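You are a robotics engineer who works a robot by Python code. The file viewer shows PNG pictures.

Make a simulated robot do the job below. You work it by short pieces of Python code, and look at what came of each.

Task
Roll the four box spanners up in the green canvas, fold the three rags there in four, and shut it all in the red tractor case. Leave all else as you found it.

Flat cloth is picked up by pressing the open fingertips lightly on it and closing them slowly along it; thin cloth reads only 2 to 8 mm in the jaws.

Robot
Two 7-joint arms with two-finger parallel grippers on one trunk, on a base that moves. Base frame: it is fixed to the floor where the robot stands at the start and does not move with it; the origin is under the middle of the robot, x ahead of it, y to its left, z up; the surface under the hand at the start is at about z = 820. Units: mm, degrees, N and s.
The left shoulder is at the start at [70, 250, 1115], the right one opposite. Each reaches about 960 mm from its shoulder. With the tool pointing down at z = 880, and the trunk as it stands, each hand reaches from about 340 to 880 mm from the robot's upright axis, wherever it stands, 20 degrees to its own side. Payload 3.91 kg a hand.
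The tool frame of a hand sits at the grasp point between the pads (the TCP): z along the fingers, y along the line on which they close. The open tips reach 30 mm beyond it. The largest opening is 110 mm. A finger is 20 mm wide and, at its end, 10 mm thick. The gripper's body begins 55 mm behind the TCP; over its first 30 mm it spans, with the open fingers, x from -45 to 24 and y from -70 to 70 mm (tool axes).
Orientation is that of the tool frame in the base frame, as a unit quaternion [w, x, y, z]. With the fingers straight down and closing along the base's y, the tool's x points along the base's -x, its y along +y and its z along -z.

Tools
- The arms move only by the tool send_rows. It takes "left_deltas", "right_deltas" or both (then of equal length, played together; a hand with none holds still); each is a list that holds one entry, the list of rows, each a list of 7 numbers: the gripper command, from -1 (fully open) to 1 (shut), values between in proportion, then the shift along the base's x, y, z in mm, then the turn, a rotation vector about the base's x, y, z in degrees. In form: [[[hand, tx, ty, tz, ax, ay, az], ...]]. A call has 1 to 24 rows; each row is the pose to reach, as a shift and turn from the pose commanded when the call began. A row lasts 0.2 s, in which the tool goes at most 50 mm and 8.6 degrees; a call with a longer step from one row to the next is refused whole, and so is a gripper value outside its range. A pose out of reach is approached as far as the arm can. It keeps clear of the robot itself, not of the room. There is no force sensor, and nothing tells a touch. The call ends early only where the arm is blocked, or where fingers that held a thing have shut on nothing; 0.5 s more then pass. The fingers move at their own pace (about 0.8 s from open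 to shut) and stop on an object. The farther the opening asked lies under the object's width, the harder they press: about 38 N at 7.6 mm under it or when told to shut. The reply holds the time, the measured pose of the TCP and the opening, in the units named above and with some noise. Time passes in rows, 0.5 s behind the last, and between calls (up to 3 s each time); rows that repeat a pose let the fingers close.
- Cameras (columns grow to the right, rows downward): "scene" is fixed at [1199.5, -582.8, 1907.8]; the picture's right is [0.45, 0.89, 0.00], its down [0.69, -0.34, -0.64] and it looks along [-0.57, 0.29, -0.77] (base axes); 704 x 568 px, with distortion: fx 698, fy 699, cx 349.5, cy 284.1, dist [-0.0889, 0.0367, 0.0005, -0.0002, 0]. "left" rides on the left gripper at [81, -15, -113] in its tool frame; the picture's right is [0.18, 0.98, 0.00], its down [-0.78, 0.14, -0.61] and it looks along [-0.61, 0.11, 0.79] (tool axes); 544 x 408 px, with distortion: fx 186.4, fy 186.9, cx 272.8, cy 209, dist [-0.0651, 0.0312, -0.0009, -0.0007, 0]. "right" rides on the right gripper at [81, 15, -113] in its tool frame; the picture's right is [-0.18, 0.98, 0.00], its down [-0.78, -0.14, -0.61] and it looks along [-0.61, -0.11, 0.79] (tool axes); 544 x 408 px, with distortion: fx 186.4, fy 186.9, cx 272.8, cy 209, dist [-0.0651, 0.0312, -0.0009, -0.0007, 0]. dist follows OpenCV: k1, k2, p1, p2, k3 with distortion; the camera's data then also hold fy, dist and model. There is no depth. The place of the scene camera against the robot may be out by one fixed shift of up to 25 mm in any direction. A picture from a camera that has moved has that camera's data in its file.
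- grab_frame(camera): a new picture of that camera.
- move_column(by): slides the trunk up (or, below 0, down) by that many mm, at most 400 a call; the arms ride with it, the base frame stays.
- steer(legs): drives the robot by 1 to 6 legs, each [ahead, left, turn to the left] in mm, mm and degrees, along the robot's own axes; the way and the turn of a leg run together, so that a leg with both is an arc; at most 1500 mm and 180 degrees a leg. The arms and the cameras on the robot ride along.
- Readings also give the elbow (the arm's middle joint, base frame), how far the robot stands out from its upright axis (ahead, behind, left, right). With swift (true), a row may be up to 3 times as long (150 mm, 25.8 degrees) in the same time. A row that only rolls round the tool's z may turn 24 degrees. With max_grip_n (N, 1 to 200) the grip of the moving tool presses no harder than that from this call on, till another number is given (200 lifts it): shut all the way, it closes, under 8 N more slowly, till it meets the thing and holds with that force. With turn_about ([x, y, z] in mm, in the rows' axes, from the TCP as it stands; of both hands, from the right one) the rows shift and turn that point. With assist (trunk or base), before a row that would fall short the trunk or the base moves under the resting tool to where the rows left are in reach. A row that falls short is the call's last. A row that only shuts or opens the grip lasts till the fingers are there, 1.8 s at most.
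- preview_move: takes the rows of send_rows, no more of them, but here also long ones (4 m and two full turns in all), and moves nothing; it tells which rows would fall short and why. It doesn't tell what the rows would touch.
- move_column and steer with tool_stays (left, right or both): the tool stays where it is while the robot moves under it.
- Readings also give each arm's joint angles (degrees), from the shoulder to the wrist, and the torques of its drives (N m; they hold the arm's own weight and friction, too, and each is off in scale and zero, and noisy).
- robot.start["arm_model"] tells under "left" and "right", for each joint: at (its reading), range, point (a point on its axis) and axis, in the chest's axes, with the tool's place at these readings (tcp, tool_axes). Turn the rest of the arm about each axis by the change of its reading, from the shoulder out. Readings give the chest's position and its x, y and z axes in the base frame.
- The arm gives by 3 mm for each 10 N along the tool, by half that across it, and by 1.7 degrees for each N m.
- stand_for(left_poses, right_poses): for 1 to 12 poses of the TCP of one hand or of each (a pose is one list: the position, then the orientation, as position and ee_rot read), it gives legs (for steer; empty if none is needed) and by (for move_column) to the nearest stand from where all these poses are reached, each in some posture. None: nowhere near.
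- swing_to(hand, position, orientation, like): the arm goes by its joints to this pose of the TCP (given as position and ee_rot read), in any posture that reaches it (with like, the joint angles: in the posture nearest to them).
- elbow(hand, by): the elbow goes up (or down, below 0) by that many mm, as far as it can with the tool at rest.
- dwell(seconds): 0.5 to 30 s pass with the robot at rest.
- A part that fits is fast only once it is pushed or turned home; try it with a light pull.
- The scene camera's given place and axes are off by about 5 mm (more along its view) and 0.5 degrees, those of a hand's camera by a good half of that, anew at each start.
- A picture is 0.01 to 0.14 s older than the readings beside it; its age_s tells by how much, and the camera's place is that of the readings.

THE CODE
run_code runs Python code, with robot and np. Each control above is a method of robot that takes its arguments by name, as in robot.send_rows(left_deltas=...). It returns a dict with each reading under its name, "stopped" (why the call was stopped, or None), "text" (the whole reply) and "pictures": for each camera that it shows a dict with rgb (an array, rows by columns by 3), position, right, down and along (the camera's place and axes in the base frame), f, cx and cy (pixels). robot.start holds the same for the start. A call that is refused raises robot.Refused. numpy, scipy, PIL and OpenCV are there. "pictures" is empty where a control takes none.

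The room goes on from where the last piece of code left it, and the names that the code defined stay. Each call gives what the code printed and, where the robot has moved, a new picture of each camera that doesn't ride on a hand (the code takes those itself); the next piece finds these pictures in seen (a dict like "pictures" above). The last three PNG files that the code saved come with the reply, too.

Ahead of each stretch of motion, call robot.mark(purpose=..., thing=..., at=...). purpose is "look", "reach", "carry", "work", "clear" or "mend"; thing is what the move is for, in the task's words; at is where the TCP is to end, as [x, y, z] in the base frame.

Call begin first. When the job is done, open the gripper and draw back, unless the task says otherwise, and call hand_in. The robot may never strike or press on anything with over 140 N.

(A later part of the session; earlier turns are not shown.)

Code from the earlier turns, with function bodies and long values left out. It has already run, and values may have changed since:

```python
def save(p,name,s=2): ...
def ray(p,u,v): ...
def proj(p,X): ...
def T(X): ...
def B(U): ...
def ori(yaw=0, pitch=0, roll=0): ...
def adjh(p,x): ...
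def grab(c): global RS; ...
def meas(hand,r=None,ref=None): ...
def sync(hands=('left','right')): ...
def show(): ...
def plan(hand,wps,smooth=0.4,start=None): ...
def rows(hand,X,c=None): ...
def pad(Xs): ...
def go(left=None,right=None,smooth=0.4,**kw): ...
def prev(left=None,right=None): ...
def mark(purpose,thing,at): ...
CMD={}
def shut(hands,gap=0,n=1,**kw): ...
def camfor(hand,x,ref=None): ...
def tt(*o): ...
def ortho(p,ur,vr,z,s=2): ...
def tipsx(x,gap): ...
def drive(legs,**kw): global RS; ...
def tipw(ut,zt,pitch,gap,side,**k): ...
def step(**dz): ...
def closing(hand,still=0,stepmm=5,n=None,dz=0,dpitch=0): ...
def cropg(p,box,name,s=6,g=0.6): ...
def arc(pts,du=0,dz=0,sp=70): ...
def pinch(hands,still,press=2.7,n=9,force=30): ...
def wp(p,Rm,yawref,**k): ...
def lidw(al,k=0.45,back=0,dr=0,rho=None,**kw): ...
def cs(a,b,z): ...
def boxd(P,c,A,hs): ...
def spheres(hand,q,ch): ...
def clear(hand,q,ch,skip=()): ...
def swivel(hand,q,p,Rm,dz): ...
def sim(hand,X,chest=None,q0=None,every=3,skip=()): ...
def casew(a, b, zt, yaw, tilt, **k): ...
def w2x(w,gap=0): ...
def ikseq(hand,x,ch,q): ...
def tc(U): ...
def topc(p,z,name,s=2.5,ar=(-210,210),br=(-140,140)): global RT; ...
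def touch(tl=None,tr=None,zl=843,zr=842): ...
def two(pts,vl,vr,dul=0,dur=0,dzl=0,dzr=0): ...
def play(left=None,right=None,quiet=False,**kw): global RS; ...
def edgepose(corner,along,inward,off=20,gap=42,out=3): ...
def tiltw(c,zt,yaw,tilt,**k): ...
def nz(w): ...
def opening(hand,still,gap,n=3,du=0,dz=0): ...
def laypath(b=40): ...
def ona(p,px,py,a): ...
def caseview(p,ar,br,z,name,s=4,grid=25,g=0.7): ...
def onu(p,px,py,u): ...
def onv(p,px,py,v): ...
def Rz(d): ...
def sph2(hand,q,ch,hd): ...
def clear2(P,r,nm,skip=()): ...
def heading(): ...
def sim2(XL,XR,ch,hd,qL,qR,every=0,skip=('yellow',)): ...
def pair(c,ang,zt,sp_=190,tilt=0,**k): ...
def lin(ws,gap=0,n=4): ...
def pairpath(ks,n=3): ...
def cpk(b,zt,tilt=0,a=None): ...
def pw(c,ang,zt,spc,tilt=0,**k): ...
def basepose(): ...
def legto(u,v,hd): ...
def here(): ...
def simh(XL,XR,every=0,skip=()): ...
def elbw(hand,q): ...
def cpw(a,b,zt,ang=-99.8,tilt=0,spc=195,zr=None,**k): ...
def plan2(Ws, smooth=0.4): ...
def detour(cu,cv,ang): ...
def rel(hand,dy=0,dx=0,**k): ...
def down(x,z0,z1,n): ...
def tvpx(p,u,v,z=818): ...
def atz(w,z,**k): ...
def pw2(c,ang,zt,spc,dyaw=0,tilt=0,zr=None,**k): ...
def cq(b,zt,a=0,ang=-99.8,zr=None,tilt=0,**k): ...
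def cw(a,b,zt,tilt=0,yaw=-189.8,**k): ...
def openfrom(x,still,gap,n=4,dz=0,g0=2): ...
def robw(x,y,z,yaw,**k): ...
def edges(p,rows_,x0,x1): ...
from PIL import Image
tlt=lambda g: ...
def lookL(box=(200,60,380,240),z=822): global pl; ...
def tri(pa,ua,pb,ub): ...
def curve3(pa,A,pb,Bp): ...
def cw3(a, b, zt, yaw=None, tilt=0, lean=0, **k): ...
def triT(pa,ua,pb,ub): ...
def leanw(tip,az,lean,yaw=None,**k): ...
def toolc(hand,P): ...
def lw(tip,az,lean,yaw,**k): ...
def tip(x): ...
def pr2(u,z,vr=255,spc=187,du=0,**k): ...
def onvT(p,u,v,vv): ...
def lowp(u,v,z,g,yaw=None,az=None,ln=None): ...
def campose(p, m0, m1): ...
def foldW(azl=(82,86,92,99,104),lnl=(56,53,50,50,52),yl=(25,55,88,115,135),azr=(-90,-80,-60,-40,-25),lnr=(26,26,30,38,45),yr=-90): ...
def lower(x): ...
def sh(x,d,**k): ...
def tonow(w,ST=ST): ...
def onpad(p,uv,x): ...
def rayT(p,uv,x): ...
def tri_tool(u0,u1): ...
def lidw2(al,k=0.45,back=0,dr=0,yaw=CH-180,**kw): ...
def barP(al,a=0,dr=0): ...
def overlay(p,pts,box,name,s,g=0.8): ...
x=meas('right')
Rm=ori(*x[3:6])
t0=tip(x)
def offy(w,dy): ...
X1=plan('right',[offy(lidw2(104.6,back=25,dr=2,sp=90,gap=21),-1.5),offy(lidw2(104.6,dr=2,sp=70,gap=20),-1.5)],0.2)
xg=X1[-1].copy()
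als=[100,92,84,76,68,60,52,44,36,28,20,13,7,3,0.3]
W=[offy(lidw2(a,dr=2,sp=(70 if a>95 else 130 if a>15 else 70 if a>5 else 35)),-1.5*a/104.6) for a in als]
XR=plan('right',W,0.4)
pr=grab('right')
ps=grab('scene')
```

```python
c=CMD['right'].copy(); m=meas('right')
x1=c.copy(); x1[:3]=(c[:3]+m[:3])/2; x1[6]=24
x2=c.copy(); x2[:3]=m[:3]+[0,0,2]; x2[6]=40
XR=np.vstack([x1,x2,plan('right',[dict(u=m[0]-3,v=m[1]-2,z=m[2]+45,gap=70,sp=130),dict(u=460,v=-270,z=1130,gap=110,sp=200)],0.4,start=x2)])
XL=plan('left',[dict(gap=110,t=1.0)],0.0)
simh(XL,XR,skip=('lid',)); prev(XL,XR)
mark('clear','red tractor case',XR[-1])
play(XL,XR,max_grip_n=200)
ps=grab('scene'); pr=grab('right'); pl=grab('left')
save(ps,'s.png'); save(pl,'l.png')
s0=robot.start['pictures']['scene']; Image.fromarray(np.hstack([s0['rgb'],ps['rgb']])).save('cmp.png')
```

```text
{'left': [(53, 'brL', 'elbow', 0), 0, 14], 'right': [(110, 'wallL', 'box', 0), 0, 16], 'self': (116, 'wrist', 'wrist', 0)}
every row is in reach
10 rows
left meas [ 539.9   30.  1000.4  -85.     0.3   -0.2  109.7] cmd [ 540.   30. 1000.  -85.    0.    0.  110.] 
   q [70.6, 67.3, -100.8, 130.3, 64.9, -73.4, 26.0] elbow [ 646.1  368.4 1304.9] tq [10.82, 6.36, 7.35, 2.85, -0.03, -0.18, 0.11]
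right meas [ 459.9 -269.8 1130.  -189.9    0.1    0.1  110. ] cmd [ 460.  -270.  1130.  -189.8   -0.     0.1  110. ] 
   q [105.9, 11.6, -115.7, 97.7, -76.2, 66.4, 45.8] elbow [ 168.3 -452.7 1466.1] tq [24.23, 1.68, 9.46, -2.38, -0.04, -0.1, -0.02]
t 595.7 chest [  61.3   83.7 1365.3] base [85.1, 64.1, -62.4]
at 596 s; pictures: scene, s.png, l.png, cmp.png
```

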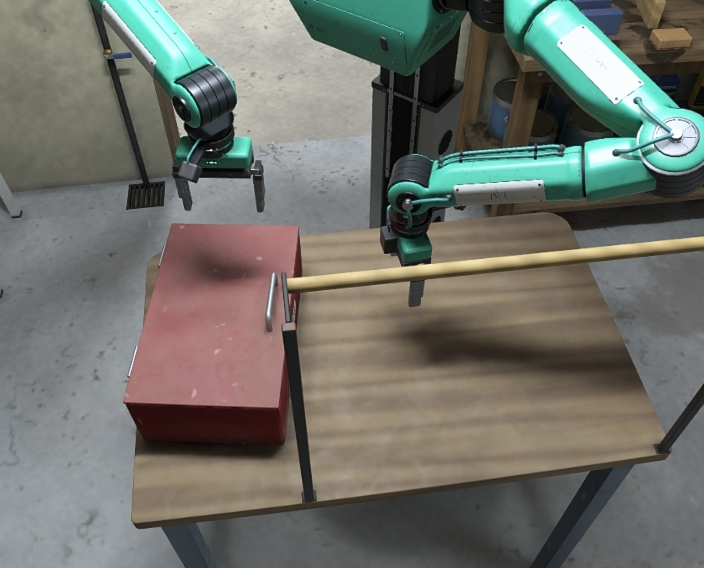

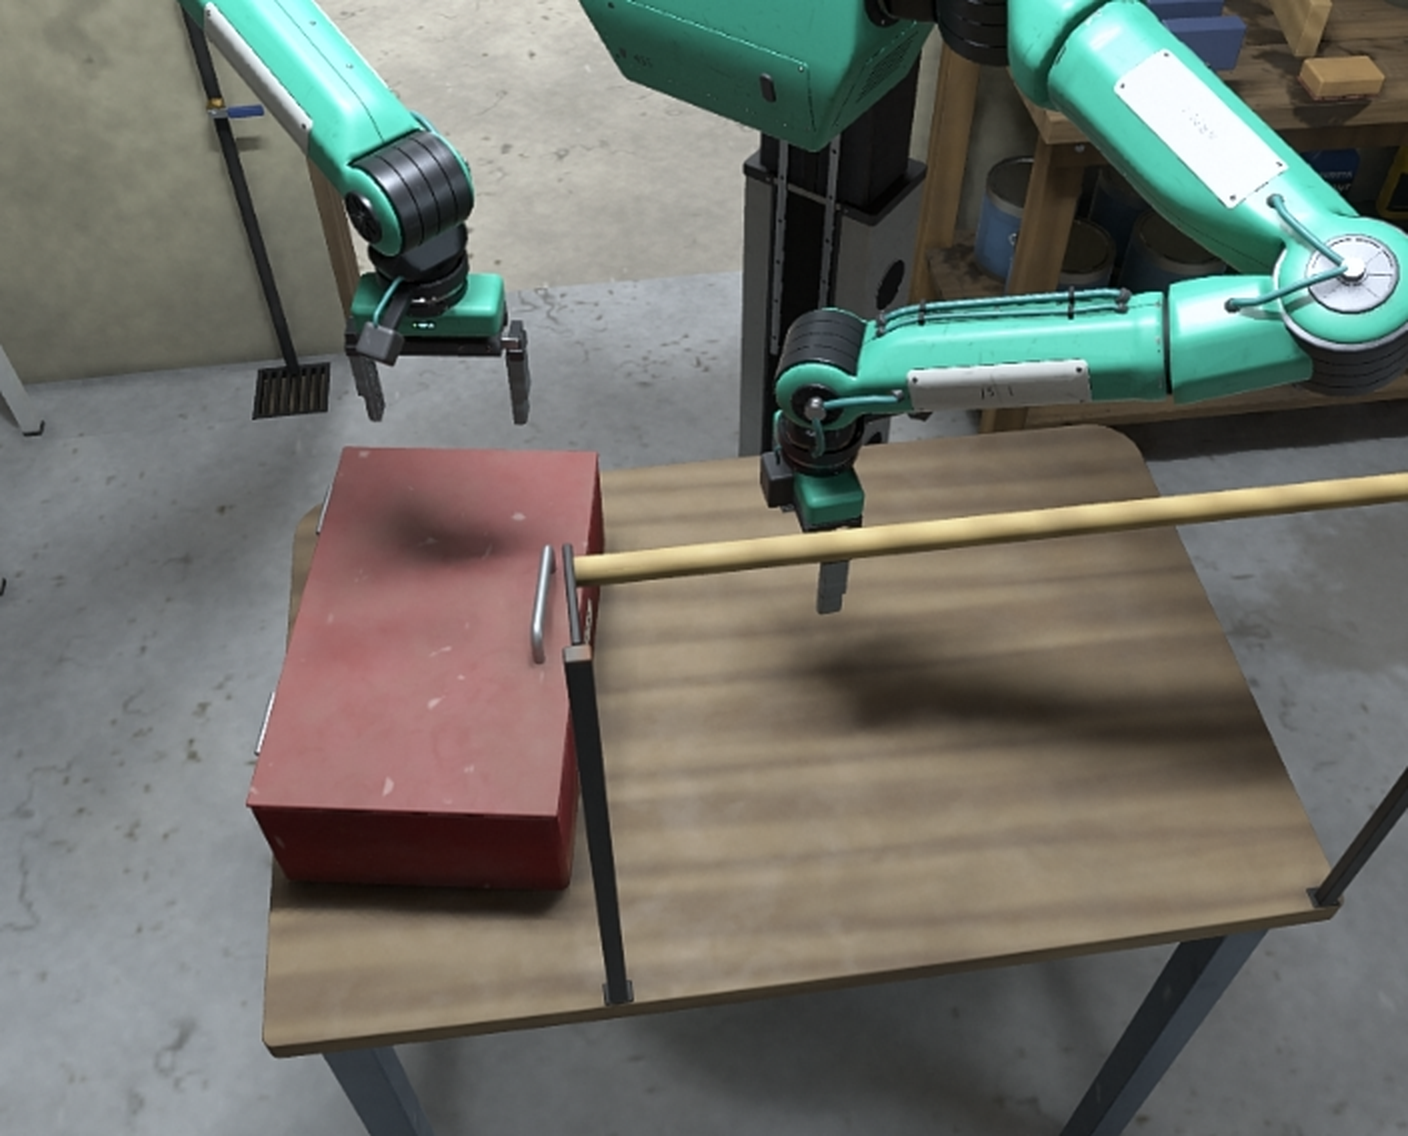

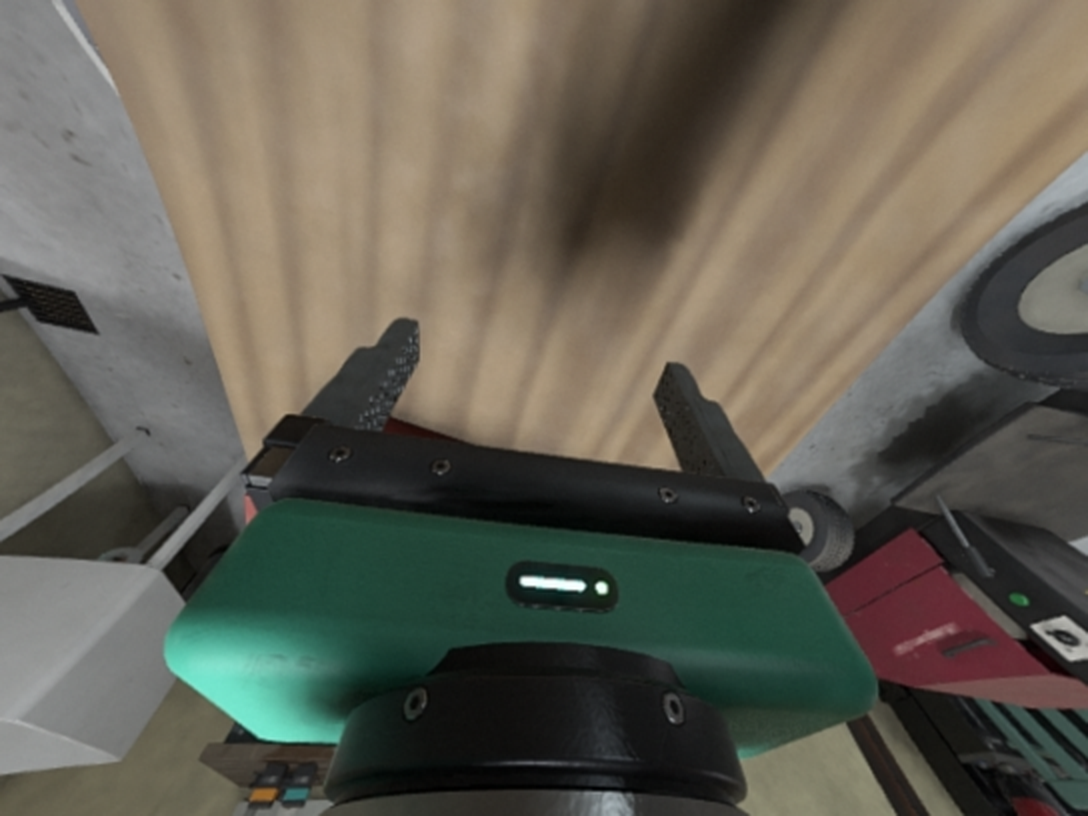

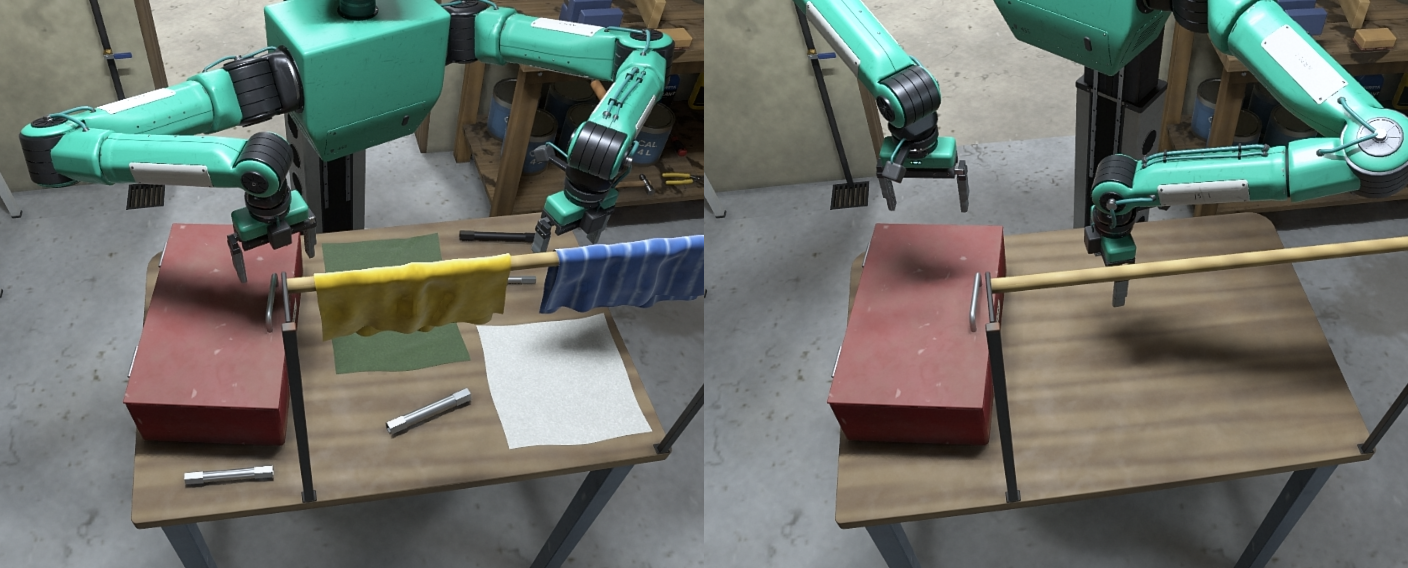

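Request:
hand_in()

```text
Handed in.
```

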